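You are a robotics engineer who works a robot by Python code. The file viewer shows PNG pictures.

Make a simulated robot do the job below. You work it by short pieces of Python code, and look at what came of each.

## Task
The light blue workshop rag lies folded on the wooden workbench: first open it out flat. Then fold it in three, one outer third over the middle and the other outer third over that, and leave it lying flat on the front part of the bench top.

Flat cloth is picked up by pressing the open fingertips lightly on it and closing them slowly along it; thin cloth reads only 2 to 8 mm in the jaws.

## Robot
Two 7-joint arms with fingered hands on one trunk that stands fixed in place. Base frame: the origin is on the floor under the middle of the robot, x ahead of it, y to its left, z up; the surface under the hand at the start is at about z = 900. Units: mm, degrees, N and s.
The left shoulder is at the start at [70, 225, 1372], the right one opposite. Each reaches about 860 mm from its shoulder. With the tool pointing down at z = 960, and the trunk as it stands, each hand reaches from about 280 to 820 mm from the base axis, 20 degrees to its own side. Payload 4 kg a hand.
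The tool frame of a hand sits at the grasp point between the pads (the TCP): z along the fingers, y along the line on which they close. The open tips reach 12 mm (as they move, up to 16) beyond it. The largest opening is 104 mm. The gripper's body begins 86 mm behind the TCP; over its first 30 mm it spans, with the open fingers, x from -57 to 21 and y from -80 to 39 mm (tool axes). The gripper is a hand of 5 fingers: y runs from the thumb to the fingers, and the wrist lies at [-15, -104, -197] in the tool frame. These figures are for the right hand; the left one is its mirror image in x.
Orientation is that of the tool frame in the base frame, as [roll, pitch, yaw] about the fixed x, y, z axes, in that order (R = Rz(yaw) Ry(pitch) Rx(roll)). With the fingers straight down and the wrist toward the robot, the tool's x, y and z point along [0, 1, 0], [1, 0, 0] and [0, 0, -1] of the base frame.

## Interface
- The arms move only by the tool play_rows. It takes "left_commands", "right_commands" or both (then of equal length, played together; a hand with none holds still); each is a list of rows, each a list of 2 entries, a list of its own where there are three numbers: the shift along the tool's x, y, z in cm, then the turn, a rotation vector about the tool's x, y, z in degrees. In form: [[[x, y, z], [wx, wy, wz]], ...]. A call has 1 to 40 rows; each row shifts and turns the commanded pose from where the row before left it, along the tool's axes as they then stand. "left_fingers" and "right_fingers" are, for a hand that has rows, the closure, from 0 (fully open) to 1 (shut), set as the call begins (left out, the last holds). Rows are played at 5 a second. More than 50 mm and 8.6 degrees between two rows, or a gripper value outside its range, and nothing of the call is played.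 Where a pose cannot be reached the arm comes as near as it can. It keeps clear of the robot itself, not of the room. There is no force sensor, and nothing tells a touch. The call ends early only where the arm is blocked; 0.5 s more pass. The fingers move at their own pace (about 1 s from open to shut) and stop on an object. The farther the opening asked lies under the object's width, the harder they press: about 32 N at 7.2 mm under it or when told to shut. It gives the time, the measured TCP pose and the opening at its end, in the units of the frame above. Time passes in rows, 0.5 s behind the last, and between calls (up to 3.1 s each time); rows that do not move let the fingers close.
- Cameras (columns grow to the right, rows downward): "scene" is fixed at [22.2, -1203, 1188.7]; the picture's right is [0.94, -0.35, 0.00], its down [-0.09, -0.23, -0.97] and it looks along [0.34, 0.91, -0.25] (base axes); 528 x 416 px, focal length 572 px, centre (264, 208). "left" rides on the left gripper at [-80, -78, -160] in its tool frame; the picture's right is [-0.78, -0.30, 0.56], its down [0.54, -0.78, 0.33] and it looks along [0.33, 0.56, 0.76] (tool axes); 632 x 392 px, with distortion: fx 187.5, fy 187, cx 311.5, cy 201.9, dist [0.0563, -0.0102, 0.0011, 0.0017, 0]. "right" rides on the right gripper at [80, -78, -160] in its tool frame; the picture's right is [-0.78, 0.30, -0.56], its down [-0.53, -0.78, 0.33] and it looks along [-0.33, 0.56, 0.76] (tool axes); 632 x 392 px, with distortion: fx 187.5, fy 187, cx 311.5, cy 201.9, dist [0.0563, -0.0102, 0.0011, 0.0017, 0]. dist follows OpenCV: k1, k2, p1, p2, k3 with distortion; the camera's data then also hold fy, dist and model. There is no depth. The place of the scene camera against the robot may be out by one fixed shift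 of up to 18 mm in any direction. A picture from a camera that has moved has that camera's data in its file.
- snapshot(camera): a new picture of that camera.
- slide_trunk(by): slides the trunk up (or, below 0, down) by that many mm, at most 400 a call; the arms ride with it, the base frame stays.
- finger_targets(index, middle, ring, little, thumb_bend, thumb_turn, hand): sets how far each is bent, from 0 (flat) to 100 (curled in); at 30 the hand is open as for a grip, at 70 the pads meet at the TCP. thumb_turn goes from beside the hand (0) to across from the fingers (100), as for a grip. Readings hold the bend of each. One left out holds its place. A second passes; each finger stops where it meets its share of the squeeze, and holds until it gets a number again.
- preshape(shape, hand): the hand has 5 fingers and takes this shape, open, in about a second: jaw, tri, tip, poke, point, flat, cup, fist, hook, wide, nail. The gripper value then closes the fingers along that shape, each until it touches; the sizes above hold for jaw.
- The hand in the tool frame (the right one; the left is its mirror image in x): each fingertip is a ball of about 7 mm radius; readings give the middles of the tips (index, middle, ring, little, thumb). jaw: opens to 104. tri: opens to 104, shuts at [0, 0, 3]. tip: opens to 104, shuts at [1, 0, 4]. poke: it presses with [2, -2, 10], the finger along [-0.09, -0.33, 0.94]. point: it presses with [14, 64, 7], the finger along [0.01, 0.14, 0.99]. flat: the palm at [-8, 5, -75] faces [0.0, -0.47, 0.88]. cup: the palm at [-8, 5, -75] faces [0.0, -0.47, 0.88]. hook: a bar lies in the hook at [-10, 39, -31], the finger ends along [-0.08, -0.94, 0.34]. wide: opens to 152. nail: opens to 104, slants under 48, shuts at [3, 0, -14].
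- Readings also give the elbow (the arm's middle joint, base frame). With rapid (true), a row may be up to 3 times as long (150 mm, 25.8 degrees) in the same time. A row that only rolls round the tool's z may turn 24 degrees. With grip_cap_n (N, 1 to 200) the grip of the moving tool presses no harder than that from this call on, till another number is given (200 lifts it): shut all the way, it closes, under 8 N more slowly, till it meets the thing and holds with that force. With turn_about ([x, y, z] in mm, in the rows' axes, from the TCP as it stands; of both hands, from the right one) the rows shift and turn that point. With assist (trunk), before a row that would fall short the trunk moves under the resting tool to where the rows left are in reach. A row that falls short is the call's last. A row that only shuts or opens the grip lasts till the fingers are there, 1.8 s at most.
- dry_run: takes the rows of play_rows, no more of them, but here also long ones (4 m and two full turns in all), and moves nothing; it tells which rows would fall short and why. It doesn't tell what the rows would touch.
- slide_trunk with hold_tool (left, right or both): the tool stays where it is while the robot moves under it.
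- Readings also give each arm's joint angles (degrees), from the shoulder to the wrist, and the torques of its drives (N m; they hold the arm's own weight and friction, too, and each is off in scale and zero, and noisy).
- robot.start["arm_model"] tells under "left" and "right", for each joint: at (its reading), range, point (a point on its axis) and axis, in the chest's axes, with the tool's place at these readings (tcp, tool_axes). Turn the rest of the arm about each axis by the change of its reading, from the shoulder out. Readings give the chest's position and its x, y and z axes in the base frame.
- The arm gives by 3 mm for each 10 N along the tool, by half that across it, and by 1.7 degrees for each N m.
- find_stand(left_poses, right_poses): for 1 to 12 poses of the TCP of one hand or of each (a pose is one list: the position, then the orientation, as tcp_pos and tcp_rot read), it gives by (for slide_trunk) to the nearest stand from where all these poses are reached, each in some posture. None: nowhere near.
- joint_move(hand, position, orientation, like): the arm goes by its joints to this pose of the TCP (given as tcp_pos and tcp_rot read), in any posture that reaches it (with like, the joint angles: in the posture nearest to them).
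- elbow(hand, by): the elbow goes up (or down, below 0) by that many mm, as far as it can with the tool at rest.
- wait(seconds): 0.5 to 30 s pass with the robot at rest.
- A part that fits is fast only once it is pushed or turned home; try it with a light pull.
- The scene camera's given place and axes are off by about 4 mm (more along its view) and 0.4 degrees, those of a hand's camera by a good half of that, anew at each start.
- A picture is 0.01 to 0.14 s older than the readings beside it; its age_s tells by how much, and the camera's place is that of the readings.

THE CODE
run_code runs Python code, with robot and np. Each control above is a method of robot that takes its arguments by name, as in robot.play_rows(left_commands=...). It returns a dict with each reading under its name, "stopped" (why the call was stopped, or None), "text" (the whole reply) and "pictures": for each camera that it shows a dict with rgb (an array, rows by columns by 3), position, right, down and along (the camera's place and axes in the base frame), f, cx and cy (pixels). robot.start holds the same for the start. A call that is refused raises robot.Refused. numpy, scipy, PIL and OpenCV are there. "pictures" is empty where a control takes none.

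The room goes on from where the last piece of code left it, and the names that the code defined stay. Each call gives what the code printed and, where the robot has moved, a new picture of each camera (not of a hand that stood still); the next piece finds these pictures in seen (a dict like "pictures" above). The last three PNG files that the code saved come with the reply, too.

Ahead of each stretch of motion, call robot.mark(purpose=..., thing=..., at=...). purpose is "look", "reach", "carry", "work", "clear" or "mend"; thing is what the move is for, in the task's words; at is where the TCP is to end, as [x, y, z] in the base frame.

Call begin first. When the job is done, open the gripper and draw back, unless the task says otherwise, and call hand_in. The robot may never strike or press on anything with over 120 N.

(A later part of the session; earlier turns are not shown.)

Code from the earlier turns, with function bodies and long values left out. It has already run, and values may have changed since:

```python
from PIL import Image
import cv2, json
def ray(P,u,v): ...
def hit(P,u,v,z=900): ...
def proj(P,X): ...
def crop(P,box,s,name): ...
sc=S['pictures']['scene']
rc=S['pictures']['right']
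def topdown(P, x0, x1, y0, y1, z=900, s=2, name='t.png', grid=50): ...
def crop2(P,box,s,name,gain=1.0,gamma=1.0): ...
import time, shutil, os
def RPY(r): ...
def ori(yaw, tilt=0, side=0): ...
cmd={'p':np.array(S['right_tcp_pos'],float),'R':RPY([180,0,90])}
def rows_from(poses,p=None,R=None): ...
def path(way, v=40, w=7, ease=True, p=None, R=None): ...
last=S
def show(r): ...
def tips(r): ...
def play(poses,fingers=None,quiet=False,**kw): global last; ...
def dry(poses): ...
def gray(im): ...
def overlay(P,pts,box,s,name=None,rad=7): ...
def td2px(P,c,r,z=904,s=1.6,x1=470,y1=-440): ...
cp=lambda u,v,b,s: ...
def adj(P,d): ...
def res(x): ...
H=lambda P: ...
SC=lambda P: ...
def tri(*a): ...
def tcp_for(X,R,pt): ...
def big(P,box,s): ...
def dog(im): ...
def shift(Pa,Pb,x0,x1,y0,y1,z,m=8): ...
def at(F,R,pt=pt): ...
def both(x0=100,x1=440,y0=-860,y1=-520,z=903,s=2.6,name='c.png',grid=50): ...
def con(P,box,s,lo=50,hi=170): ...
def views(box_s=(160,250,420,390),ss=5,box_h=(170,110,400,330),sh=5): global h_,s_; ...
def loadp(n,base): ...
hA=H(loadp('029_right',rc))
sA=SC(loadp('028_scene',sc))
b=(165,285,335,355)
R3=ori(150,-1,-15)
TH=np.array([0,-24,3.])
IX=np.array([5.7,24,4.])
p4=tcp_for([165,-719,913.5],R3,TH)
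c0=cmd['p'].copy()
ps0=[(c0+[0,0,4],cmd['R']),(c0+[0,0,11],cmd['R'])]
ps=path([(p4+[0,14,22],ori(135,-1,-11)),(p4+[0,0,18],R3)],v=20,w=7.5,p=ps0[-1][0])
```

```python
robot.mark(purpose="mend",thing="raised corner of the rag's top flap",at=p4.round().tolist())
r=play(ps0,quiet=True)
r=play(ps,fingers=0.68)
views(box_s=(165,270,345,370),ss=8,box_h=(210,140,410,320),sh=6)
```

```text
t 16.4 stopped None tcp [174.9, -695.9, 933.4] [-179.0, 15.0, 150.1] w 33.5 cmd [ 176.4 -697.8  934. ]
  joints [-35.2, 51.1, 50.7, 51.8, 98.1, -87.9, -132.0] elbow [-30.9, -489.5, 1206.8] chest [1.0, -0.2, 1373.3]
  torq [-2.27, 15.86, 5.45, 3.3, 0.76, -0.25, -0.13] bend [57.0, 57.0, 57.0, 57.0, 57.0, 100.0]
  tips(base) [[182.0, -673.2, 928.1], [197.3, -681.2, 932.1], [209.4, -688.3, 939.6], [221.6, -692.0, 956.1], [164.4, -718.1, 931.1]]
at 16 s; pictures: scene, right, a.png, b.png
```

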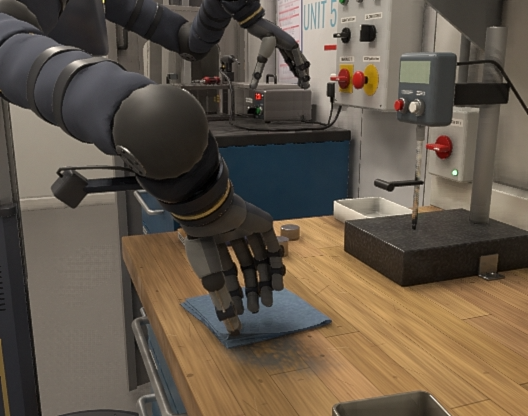

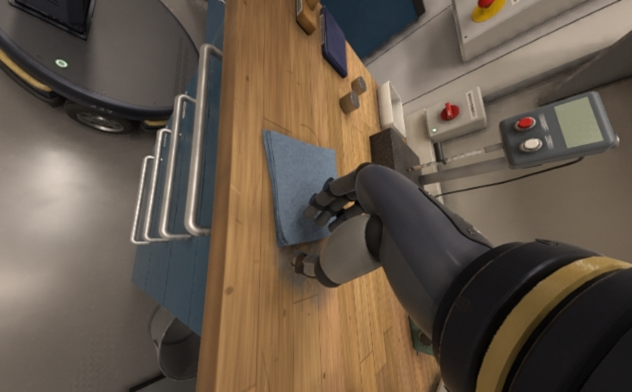

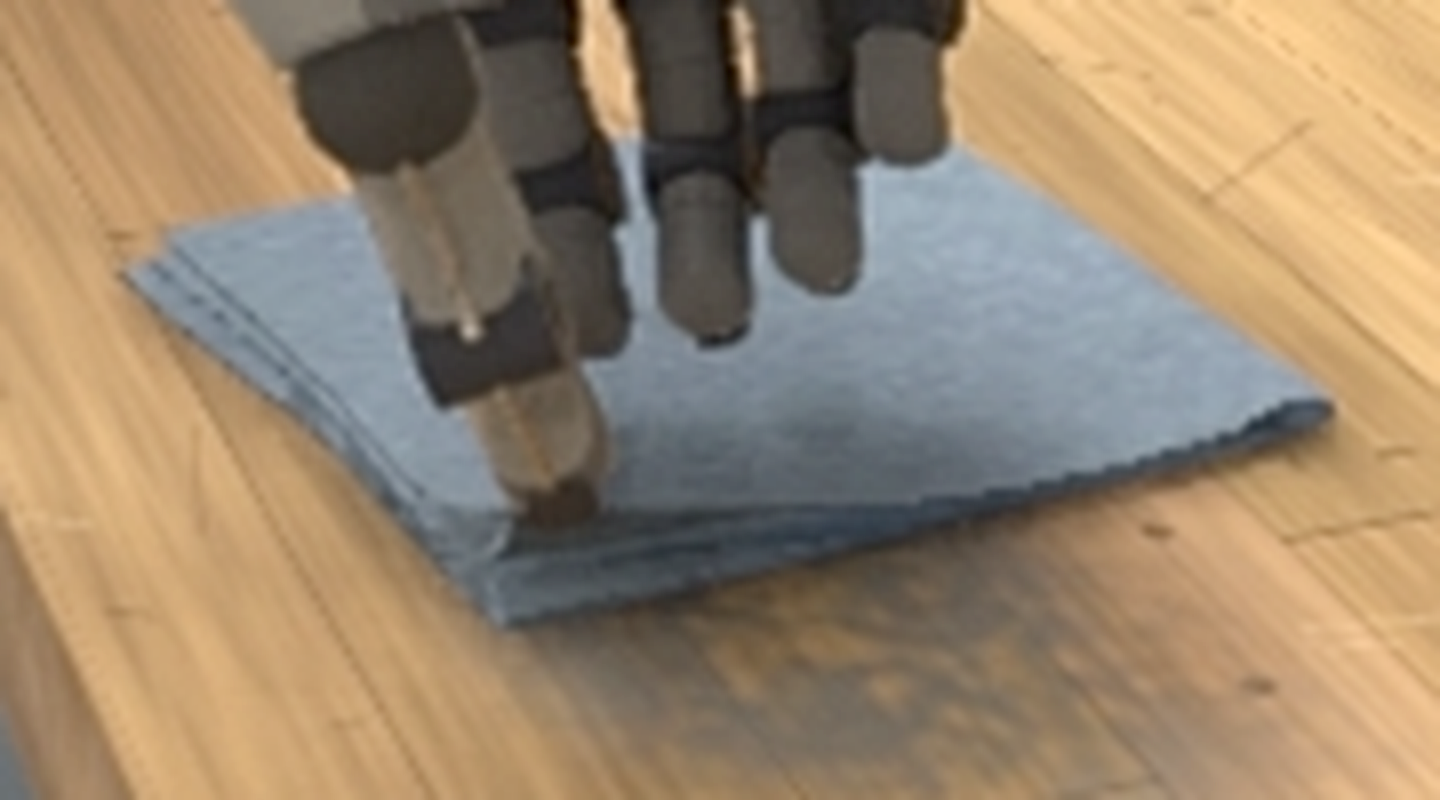

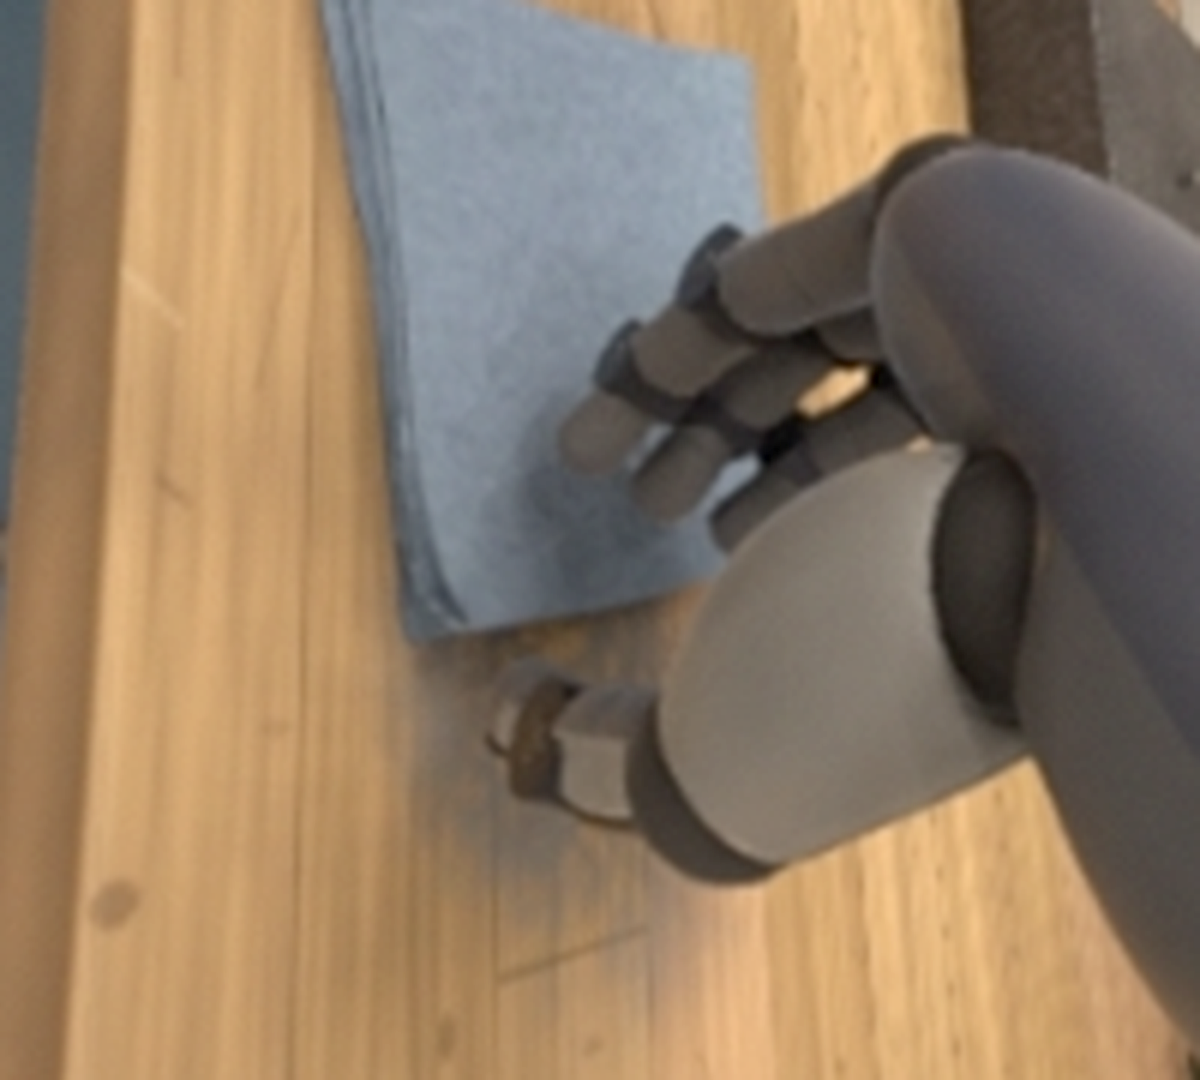

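```python
bs=(165,270);bh=(210,140)
print('loop top',tri((h_,cp(468,625,bh,6)),(s_,cp(508,513,bs,8))))
print('lower corner',tri((h_,cp(410,643,bh,6)),(s_,cp(507,630,bs,8))))
print('nested',hit(s_,*cp(1333,412,bs,8),906))
for uv in [(720,507),(900,503)]: print([hit(s_,*cp(*uv,bs,8),z).round(1) for z in (910,913,916)])
a=overlay(h_,tips(last),(255,190,335,280),11); b=overlay(s_,tips(last),(200,290,290,380),11)
Image.fromarray(np.hstack([a,b])).save('a.png')
Image.fromarray(topdown(h_,115,300,-740,-555,z=908,s=5,name=None,grid=20)).save('b.png')
```

```text
loop top (array([ 162.8, -706.4,  919.1]), [1.0, 1.0])
lower corner (array([ 161.7, -709.1,  904.8]), [0.8, 0.8])
nested [ 286.61462481 -690.98448248  906.        ]
[array([ 195.4, -695.7,  910. ]), array([ 193.4, -701.3,  913. ]), array([ 191.4, -707. ,  916. ])]
[array([ 217.6, -702.8,  910. ]), array([ 215.4, -708.4,  913. ]), array([ 213.1, -714. ,  916. ])]
at 16 s; pictures: a.png, b.png
```

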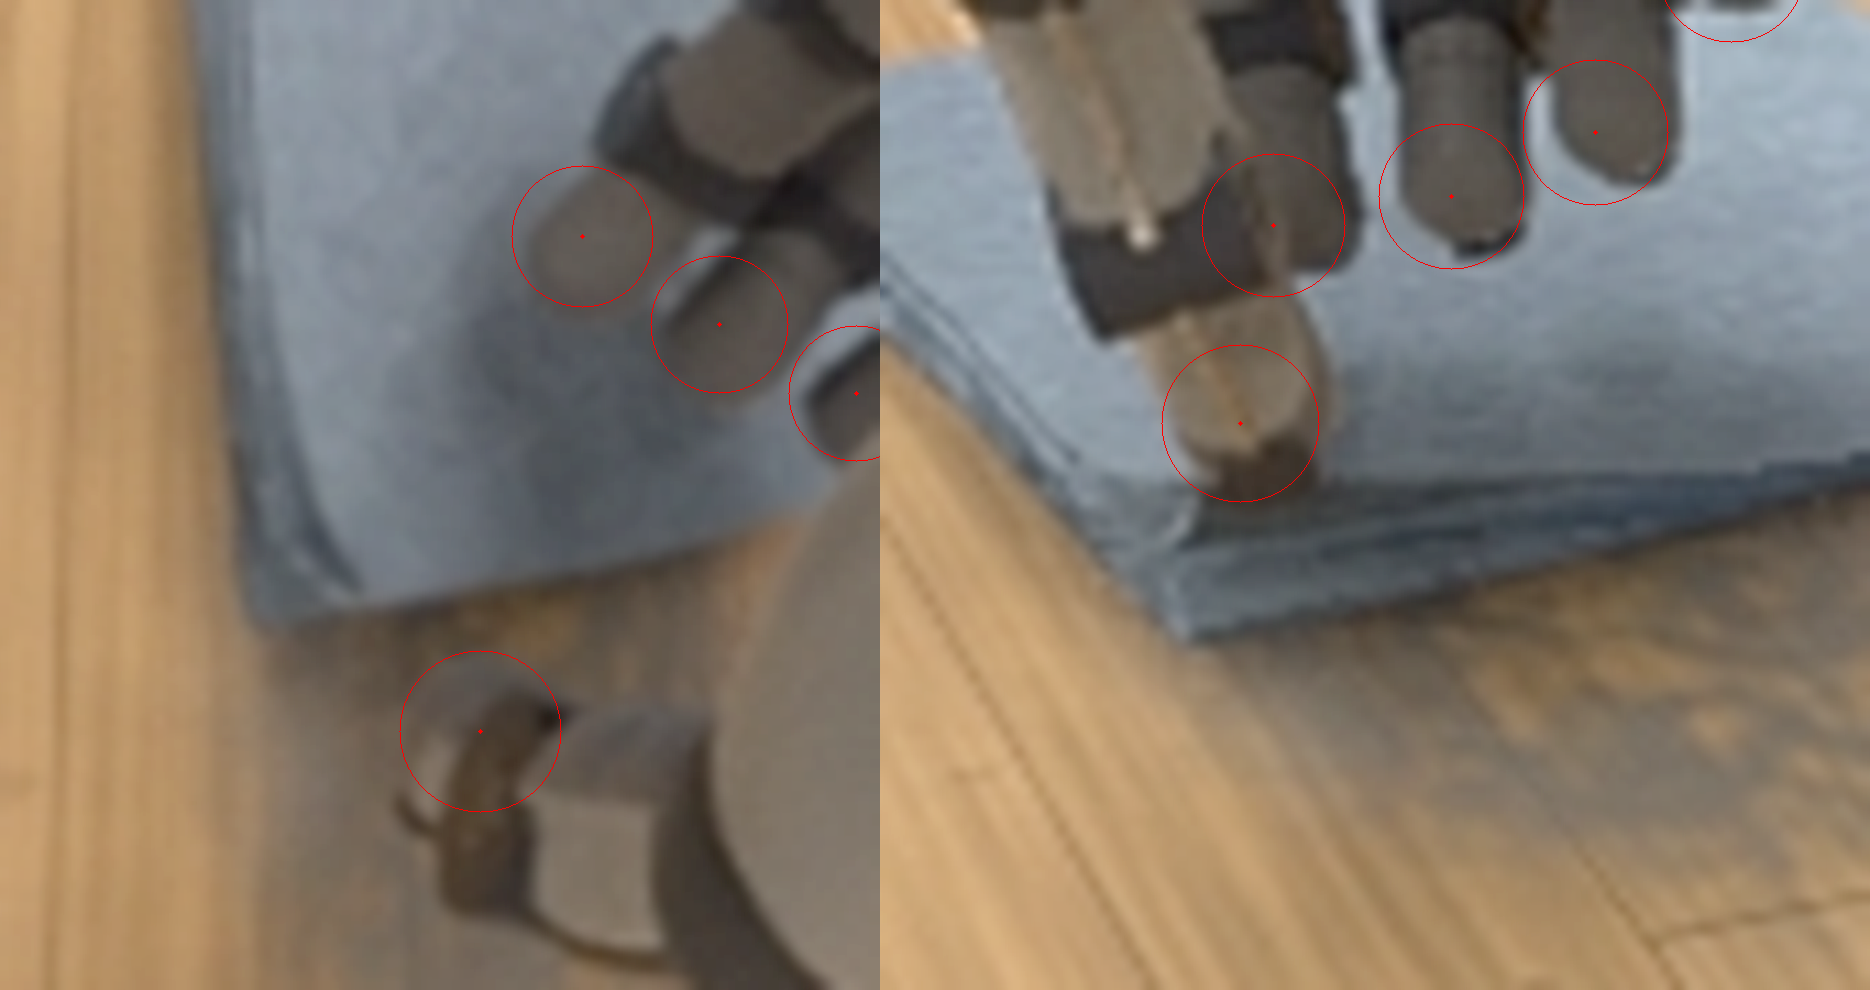

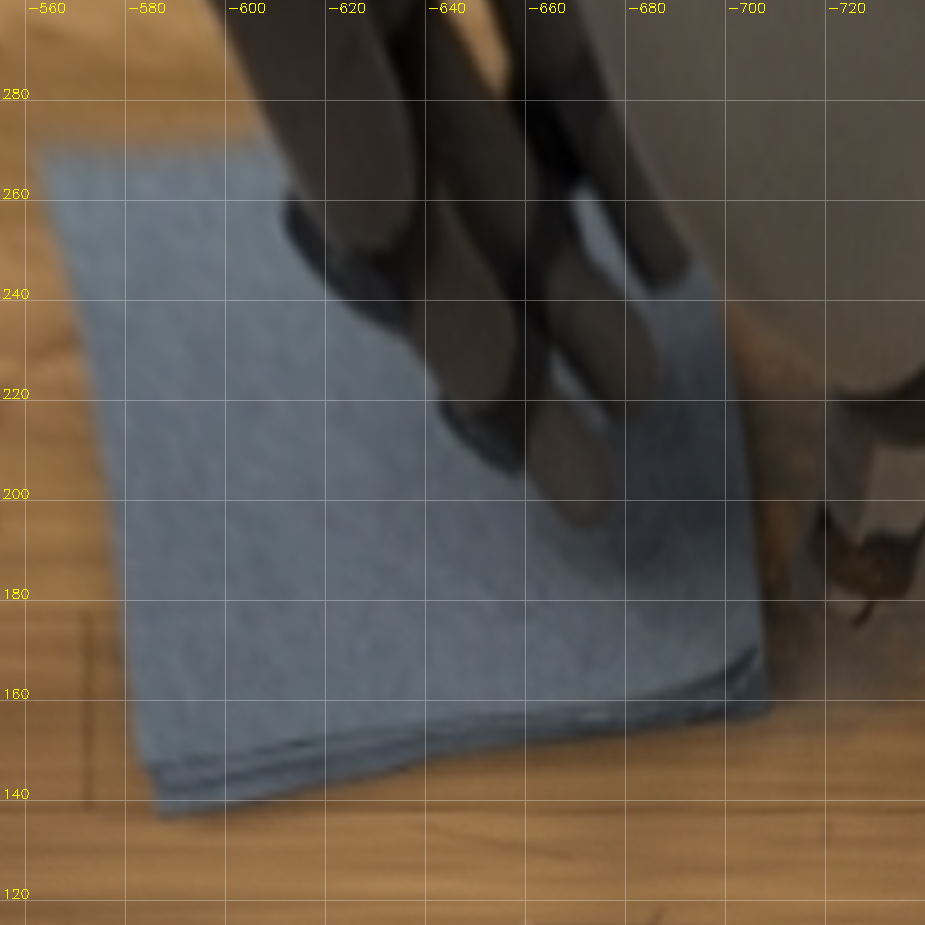

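```python
p5=cmd['p']+[3,0,-17.5]
robot.mark(purpose="reach",thing="raised corner of the rag's top flap",at=p5.round().tolist())
r=play([(p5+[-1,0,11],R3),(p5+[0,0,4],R3),(p5+[0,0,1],R3),(p5,R3)])
views(box_s=(185,290,305,370),ss=11,box_h=(240,170,350,290),sh=9)
```

```text
t 17.6 stopped None tcp [179.6, -696.0, 916.3] [-179.1, 14.9, 150.4] w 33.5 cmd [ 179.4 -697.8  916.5]
  joints [-31.5, 51.5, 47.4, 47.8, 97.2, -87.2, -134.8] elbow [-19.7, -492.7, 1201.8] chest [1.2, -0.1, 1373.3]
  torq [-1.97, 15.99, 4.94, 2.73, 0.78, -0.39, -0.22] bend [57.0, 57.0, 57.0, 57.0, 57.0, 100.0]
  tips(base) [[186.5, -673.2, 911.0], [201.9, -681.1, 915.0], [214.0, -688.2, 922.5], [226.3, -691.9, 939.0], [169.2, -718.2, 913.9]]
at 18 s; pictures: scene, right, a.png, b.png
```

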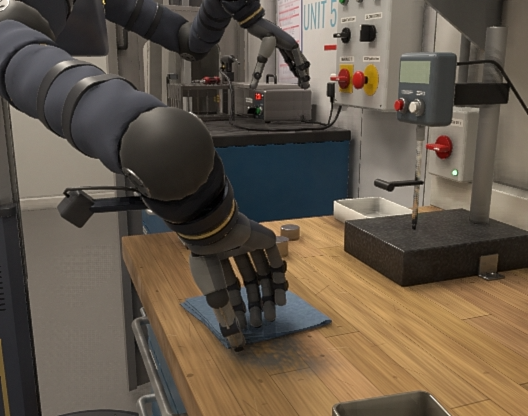

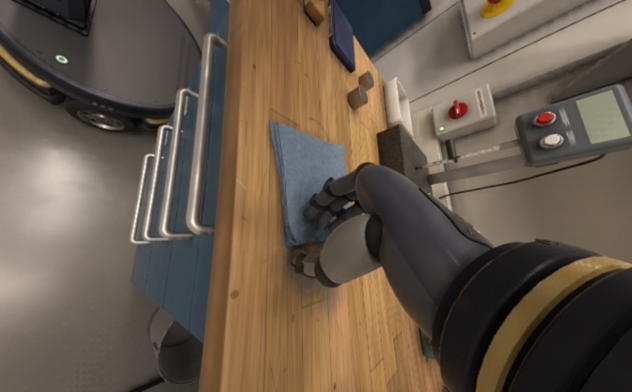

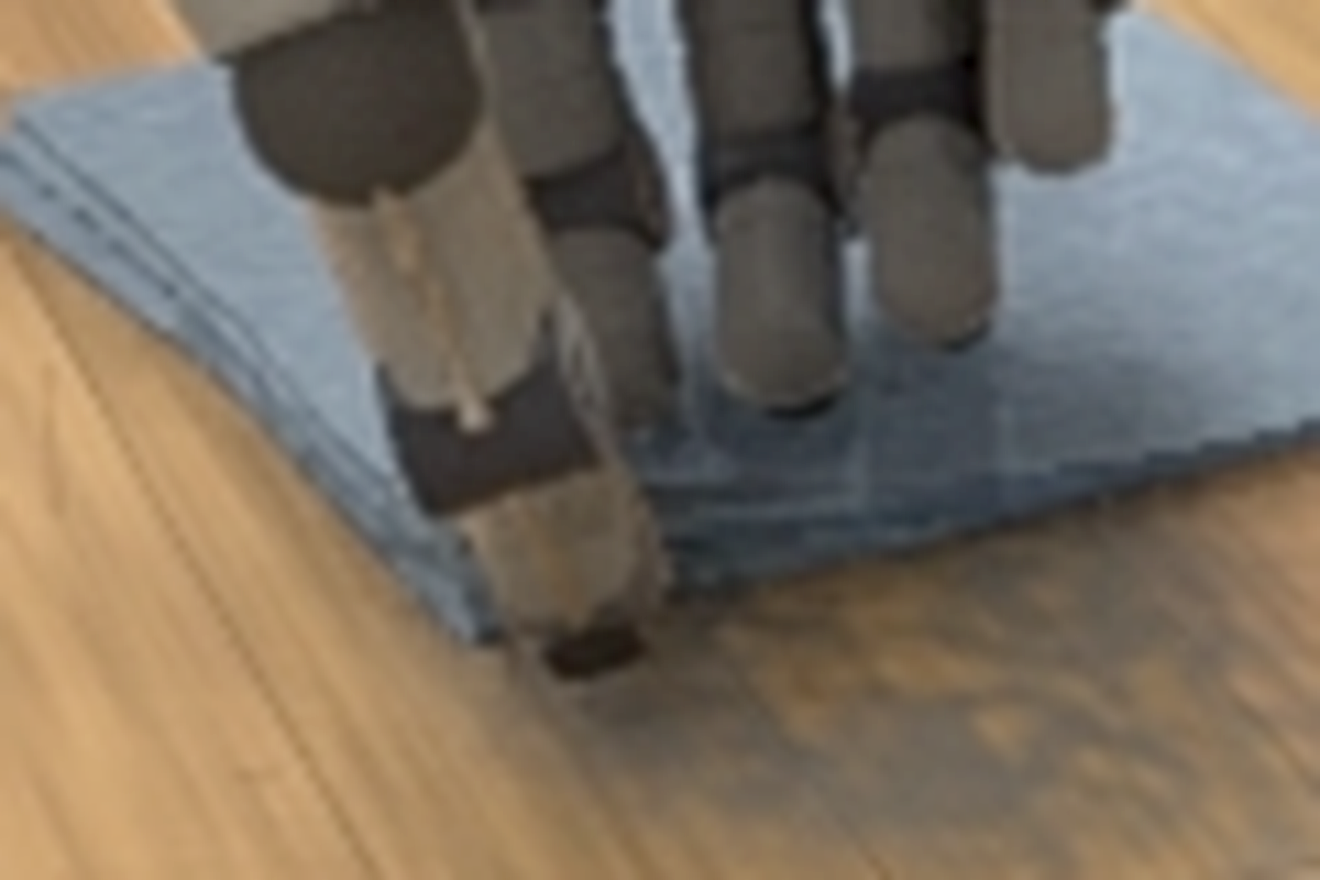

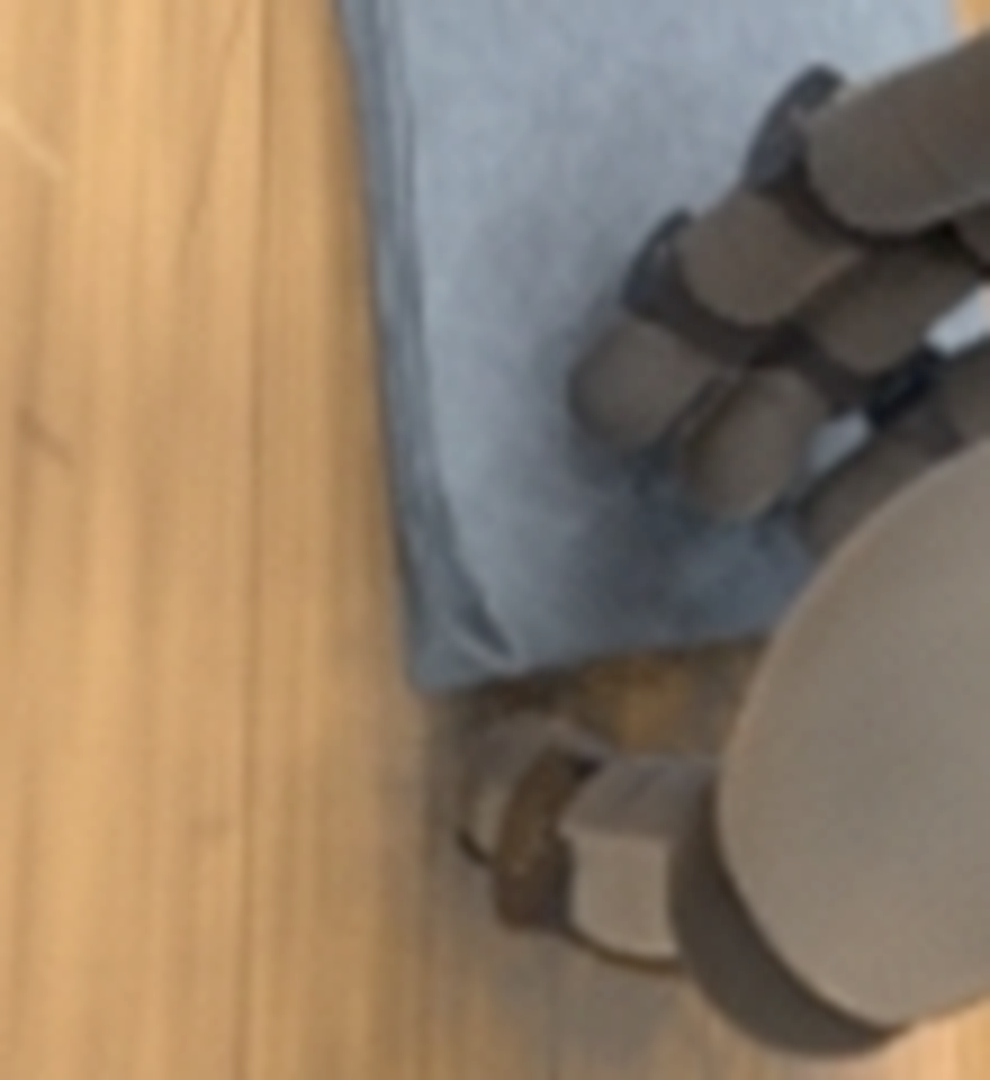

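```python
robot.mark(purpose="work",thing="raised corner of the rag's top flap",at=[187,-683,917])
ey=R3.apply([0,1,0]); ey[2]=0
c0=cmd['p'].copy()
r=play([(c0+ey*4.5+[0,0,-0.6],R3),(c0+ey*6.8+[0,0,-0.6],R3)],fingers=0.81)
views(box_s=(185,290,305,370),ss=11,box_h=(240,170,350,290),sh=9)
```

```text
t 18.5 stopped None tcp [183.0, -691.1, 914.8] [-179.1, 14.9, 150.4] w 23.7 cmd [ 182.8 -691.9  915.9]
  joints [-32.2, 50.5, 47.7, 50.3, 97.0, -86.6, -133.4] elbow [-23.3, -487.9, 1197.9] chest [1.1, -0.2, 1373.3]
  torq [-1.34, 14.98, 4.72, 3.03, 0.71, -0.26, -0.17] bend [64.0, 63.0, 65.0, 65.0, 61.0, 100.0]
  tips(base) [[186.2, -674.8, 909.5], [201.3, -681.5, 914.5], [212.7, -692.0, 921.2], [224.2, -696.4, 937.2], [175.2, -704.2, 913.8]]
at 19 s; pictures: scene, right, a.png, b.png
```

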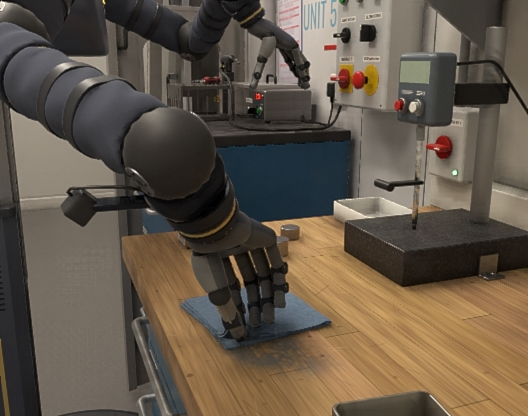

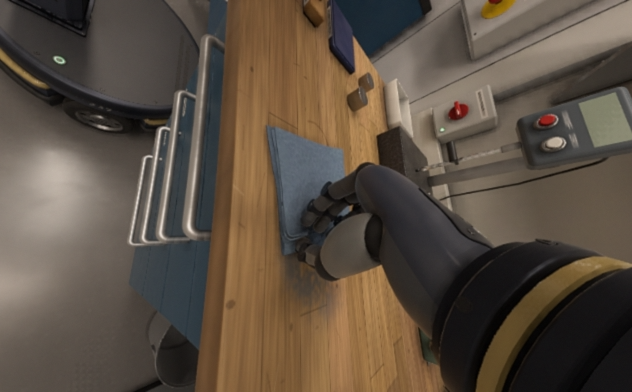

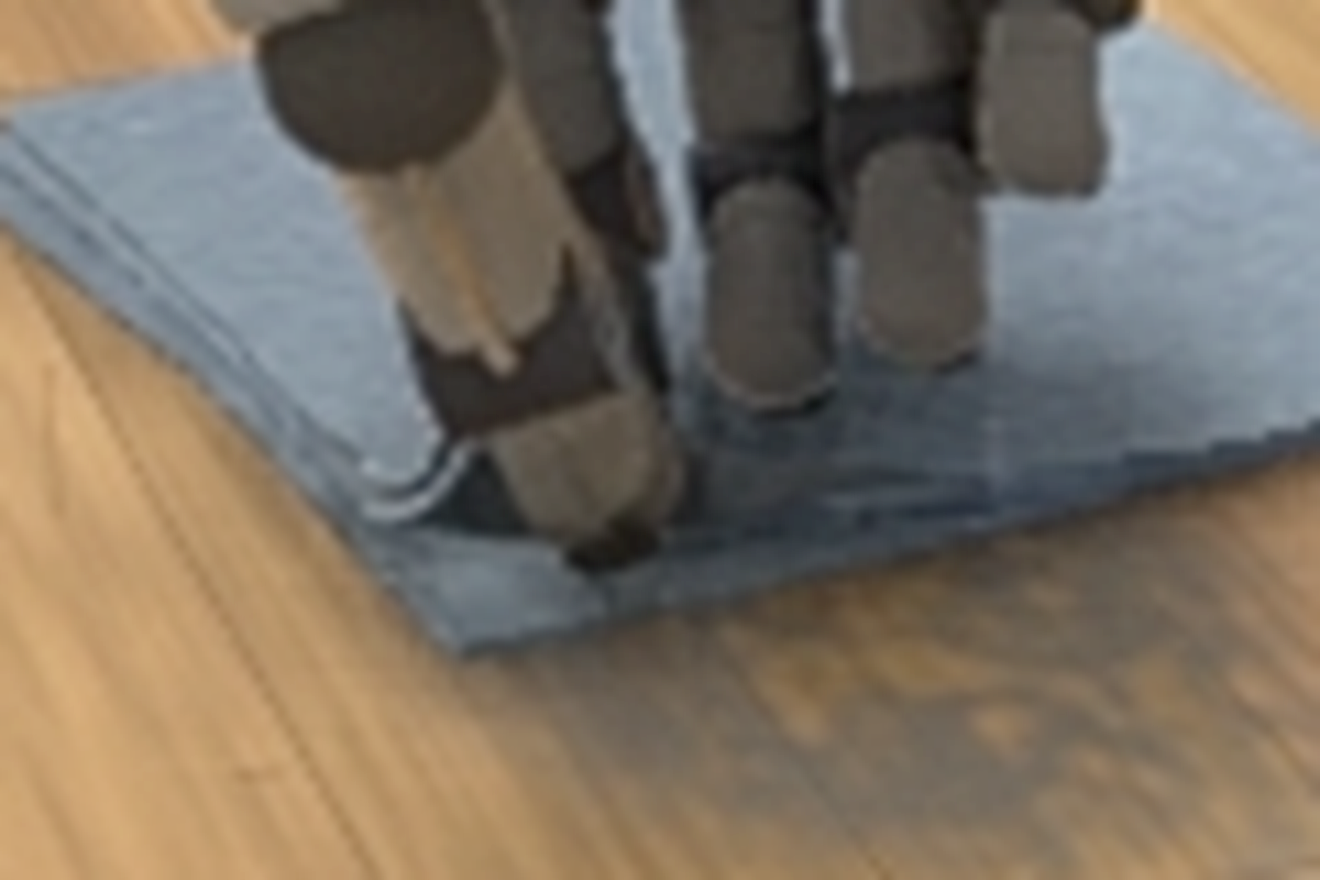

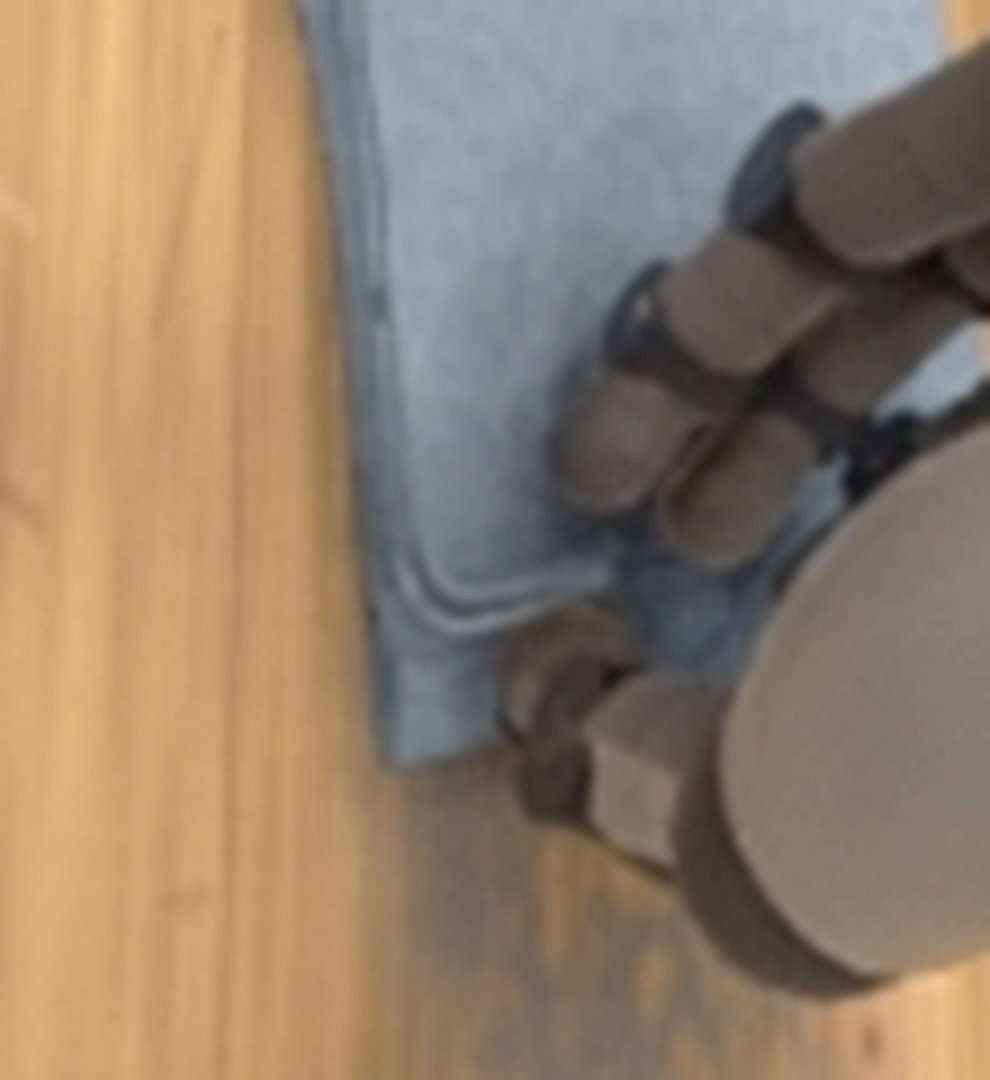

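```python
c0=cmd['p'].copy()
r=play([(c0+ey*3+[0,0,0.3],R3),(c0+ey*5+[0,0,0.6],R3)],fingers=0.90,quiet=True)
r=play([(c0+ey*6.5+[0,0,1.2],R3),(c0+ey*6.5+[0,0,1.5],R3),(c0+ey*6.5+[0,0,1.5],R3)],fingers=1.0,grip_cap_n=6)
views(box_s=(185,290,305,370),ss=11,box_h=(240,170,350,290),sh=9)
```

```text
t 20.4 stopped None tcp [186.2, -685.2, 915.5] [-179.1, 14.9, 150.4] w 11.2 cmd [ 186.  -686.3  917.4]
  joints [-34.1, 50.5, 47.0, 52.7, 99.0, -85.2, -131.9] elbow [-31.1, -487.3, 1201.8] chest [-0.8, -0.6, 1371.3]
  torq [-1.38, 15.71, 5.12, 2.92, 0.82, -0.31, -0.18] bend [70.0, 69.0, 70.0, 70.0, 66.0, 100.0]
  tips(base) [[185.7, -676.1, 911.2], [201.6, -682.6, 914.8], [212.6, -691.8, 922.2], [223.2, -695.7, 937.7], [181.6, -690.7, 915.6]]
at 20 s; pictures: scene, right, a.png, b.png
```

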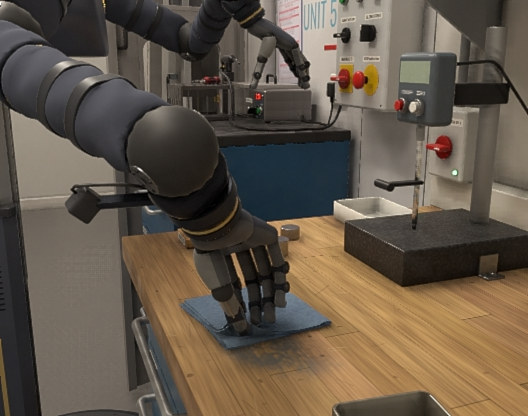

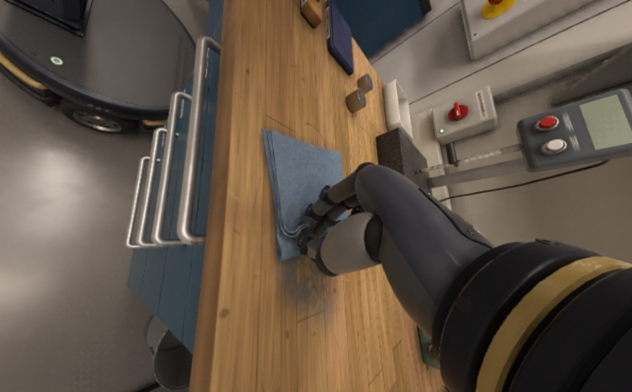

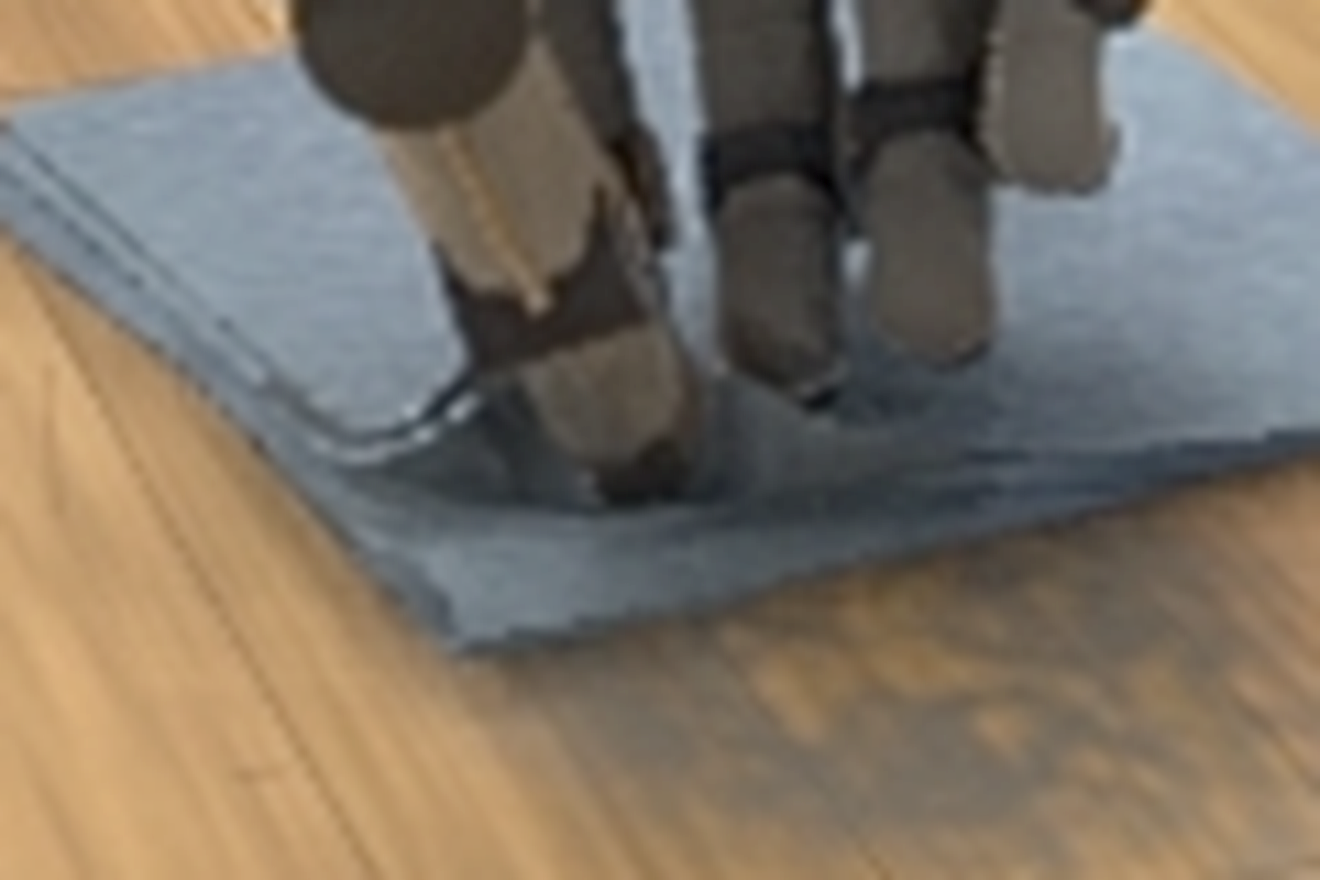

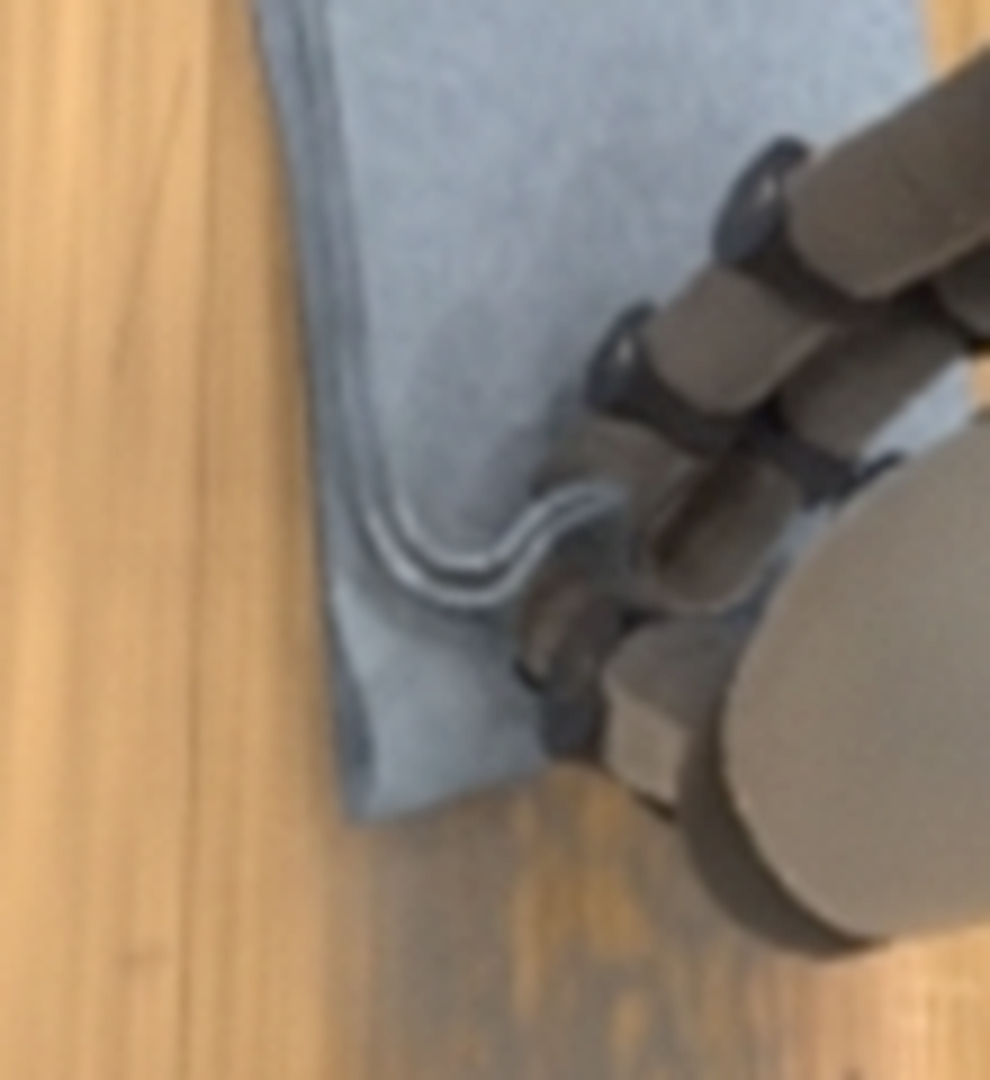

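```python
PN=np.array([3,0,3.5])
Cc=np.array([281.5,-679.5,906.]); ep=np.array([0.991,0.132,0])
def arc1(th,rad=112,dy=0):
    t=np.radians(th); X=Cc+rad*(-np.cos(t)*ep+np.sin(t)*np.array([0,0,1.]))+[0,dy,0]
    R=ori(150-106*th/180,-1*(1-th/180),-15+30*np.sin(t)**2)
    return (tcp_for(X,R,PN),R)
robot.mark(purpose="work",thing="top flap of the rag, opening the first fold",at=arc1(170)[0].round().tolist())
ps=[arc1(8,101,2),arc1(14,104,2),arc1(22,107,1),arc1(30,109),arc1(38,110),arc1(46,111),arc1(54,112),arc1(62,112),arc1(70,112),arc1(76,112)]
print([np.round(np.linalg.norm(x,axis=1),1).tolist() for x in np.array(rows_from(ps))])
r=play(ps)
views(box_s=(160,170,420,370),ss=5,box_h=(170,90,420,330),sh=4)
```

```text
[[0.9, 4.8], [1.1, 3.7], [1.5, 5.3], [1.5, 5.8], [1.5, 6.1], [1.5, 6.3], [1.5, 6.3], [1.5, 6.1], [1.5, 5.7], [1.1, 4.0]]
t 22.8 stopped None tcp [255.9, -685.1, 1017.4] [-179.6, -13.4, 105.1] w 6.5 cmd [ 255.7 -686.7 1017.4]
  joints [-35.2, 60.1, 49.0, 58.0, 103.3, -82.5, -66.3] elbow [-9.9, -519.3, 1241.6] chest [-0.8, -0.6, 1371.0]
  torq [0.47, 15.84, 6.3, 3.17, 0.78, 0.08, -0.23] bend [70.0, 70.0, 71.0, 71.0, 67.0, 100.0]
  tips(base) [[261.6, -676.9, 1016.0], [265.8, -692.9, 1012.1], [267.4, -708.7, 1011.1], [273.3, -725.6, 1020.0], [249.3, -685.9, 1017.3]]
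at 23 s; pictures: scene, right, a.png, b.png
```

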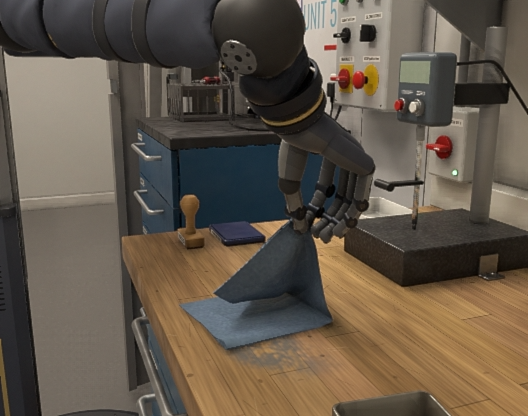

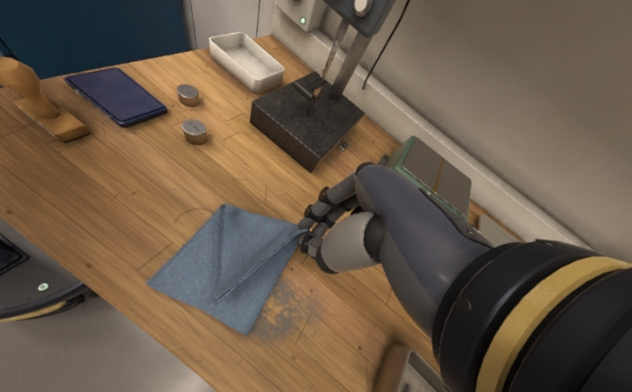

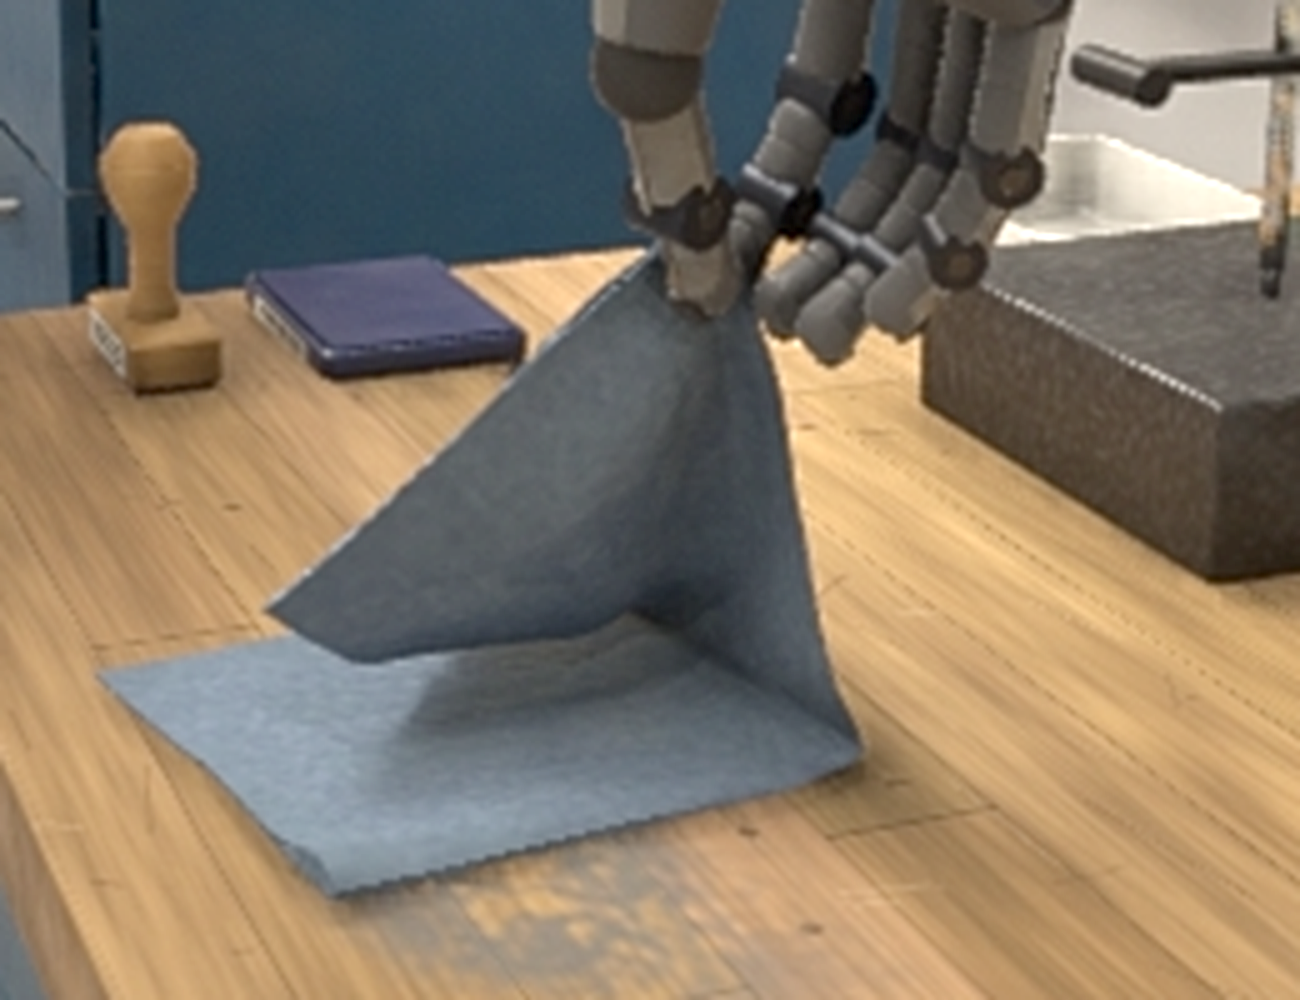

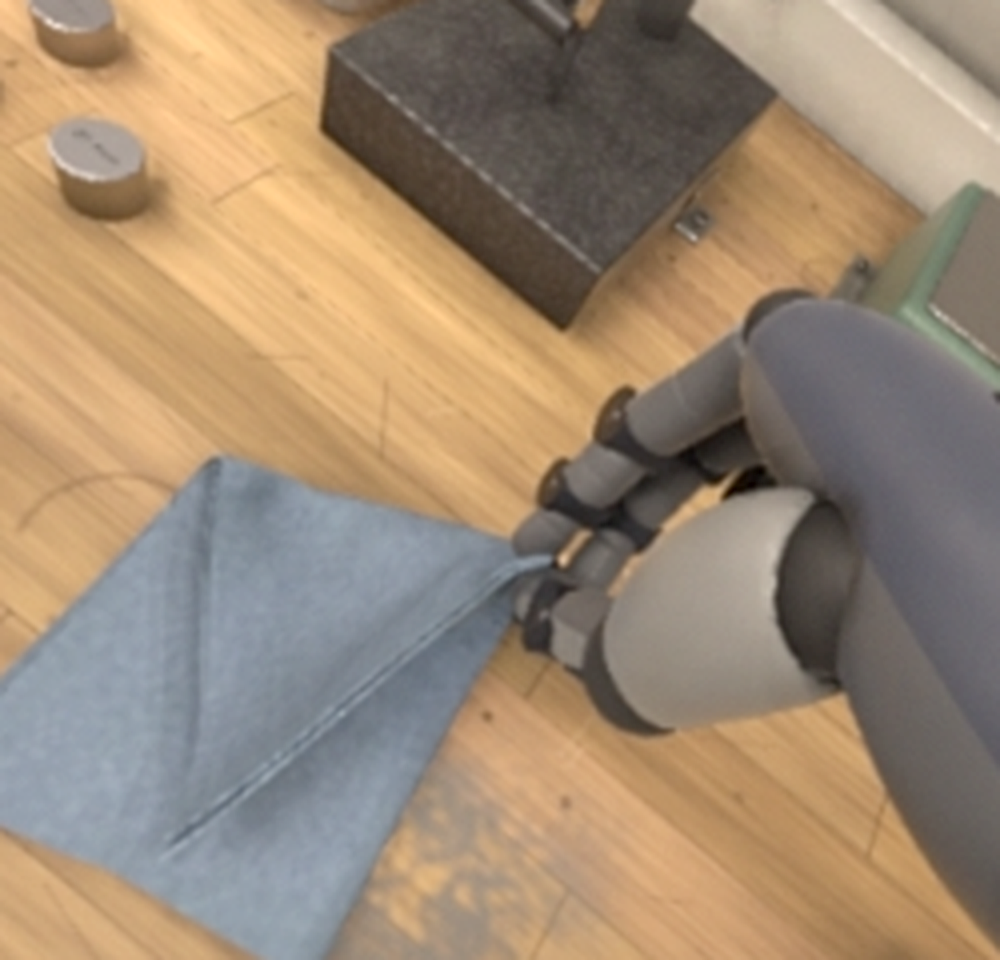

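```python
def arc1b(th,rad,yaw,side,tilt=0,dy=0):
    t=np.radians(th); X=Cc+rad*(-np.cos(t)*ep+np.sin(t)*np.array([0,0,1.]))+[0,dy,0]
    R=ori(yaw,tilt,side); return (tcp_for(X,R,PN),R)
ps=[arc1b(80,112,101,14),arc1b(87,113,93,15),arc1b(94,113,85,15),arc1b(101,114,77,15),arc1b(108,114,69,14),arc1b(115,114,61,13),arc1b(122,114,53,12),arc1b(129,114,45,10),arc1b(136,114,38,8),arc1b(143,114,32,6),arc1b(148,114,28,4)]
print([np.round(np.linalg.norm(x,axis=1),1).tolist() for x in np.array(rows_from(ps))])
dry(ps)
r=play(ps)
views(box_s=(160,190,440,370),ss=5,box_h=(150,100,420,380),sh=4)
```

```text
[[0.8, 4.4], [1.3, 8.1], [1.3, 8.0], [1.3, 8.0], [1.3, 8.1], [1.4, 8.1], [1.4, 8.1], [1.4, 8.2], [1.4, 7.3], [1.4, 6.3], [1.0, 4.5]]
every row is in reach
right fingertips at the last pose, as now bent (base frame): [[384.0, -671.0, 967.0], [369.0, -679.0, 965.0], [353.0, -684.0, 967.0], [340.0, -692.0, 978.0], [373.0, -661.0, 968.0]]
t 27.8 stopped None tcp [374.7, -668.1, 968.4] [-179.8, -4.0, 28.2] w 6.5 cmd [ 374.4 -668.3  969.7]
  joints [-26.1, 54.2, 25.7, 90.7, 30.1, -59.8, 57.7] elbow [5.4, -498.7, 1194.0] chest [-1.2, -0.5, 1371.6]
  torq [2.93, 14.16, 6.52, 3.74, -0.35, 0.49, -0.19] bend [70.0, 70.0, 71.0, 71.0, 67.0, 100.0]
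  tips(base) [[383.7, -672.0, 966.0], [368.7, -679.8, 964.8], [352.9, -684.2, 966.9], [340.1, -693.7, 978.1], [371.9, -662.8, 967.0]]
at 28 s; pictures: scene, right, a.png, b.png
```

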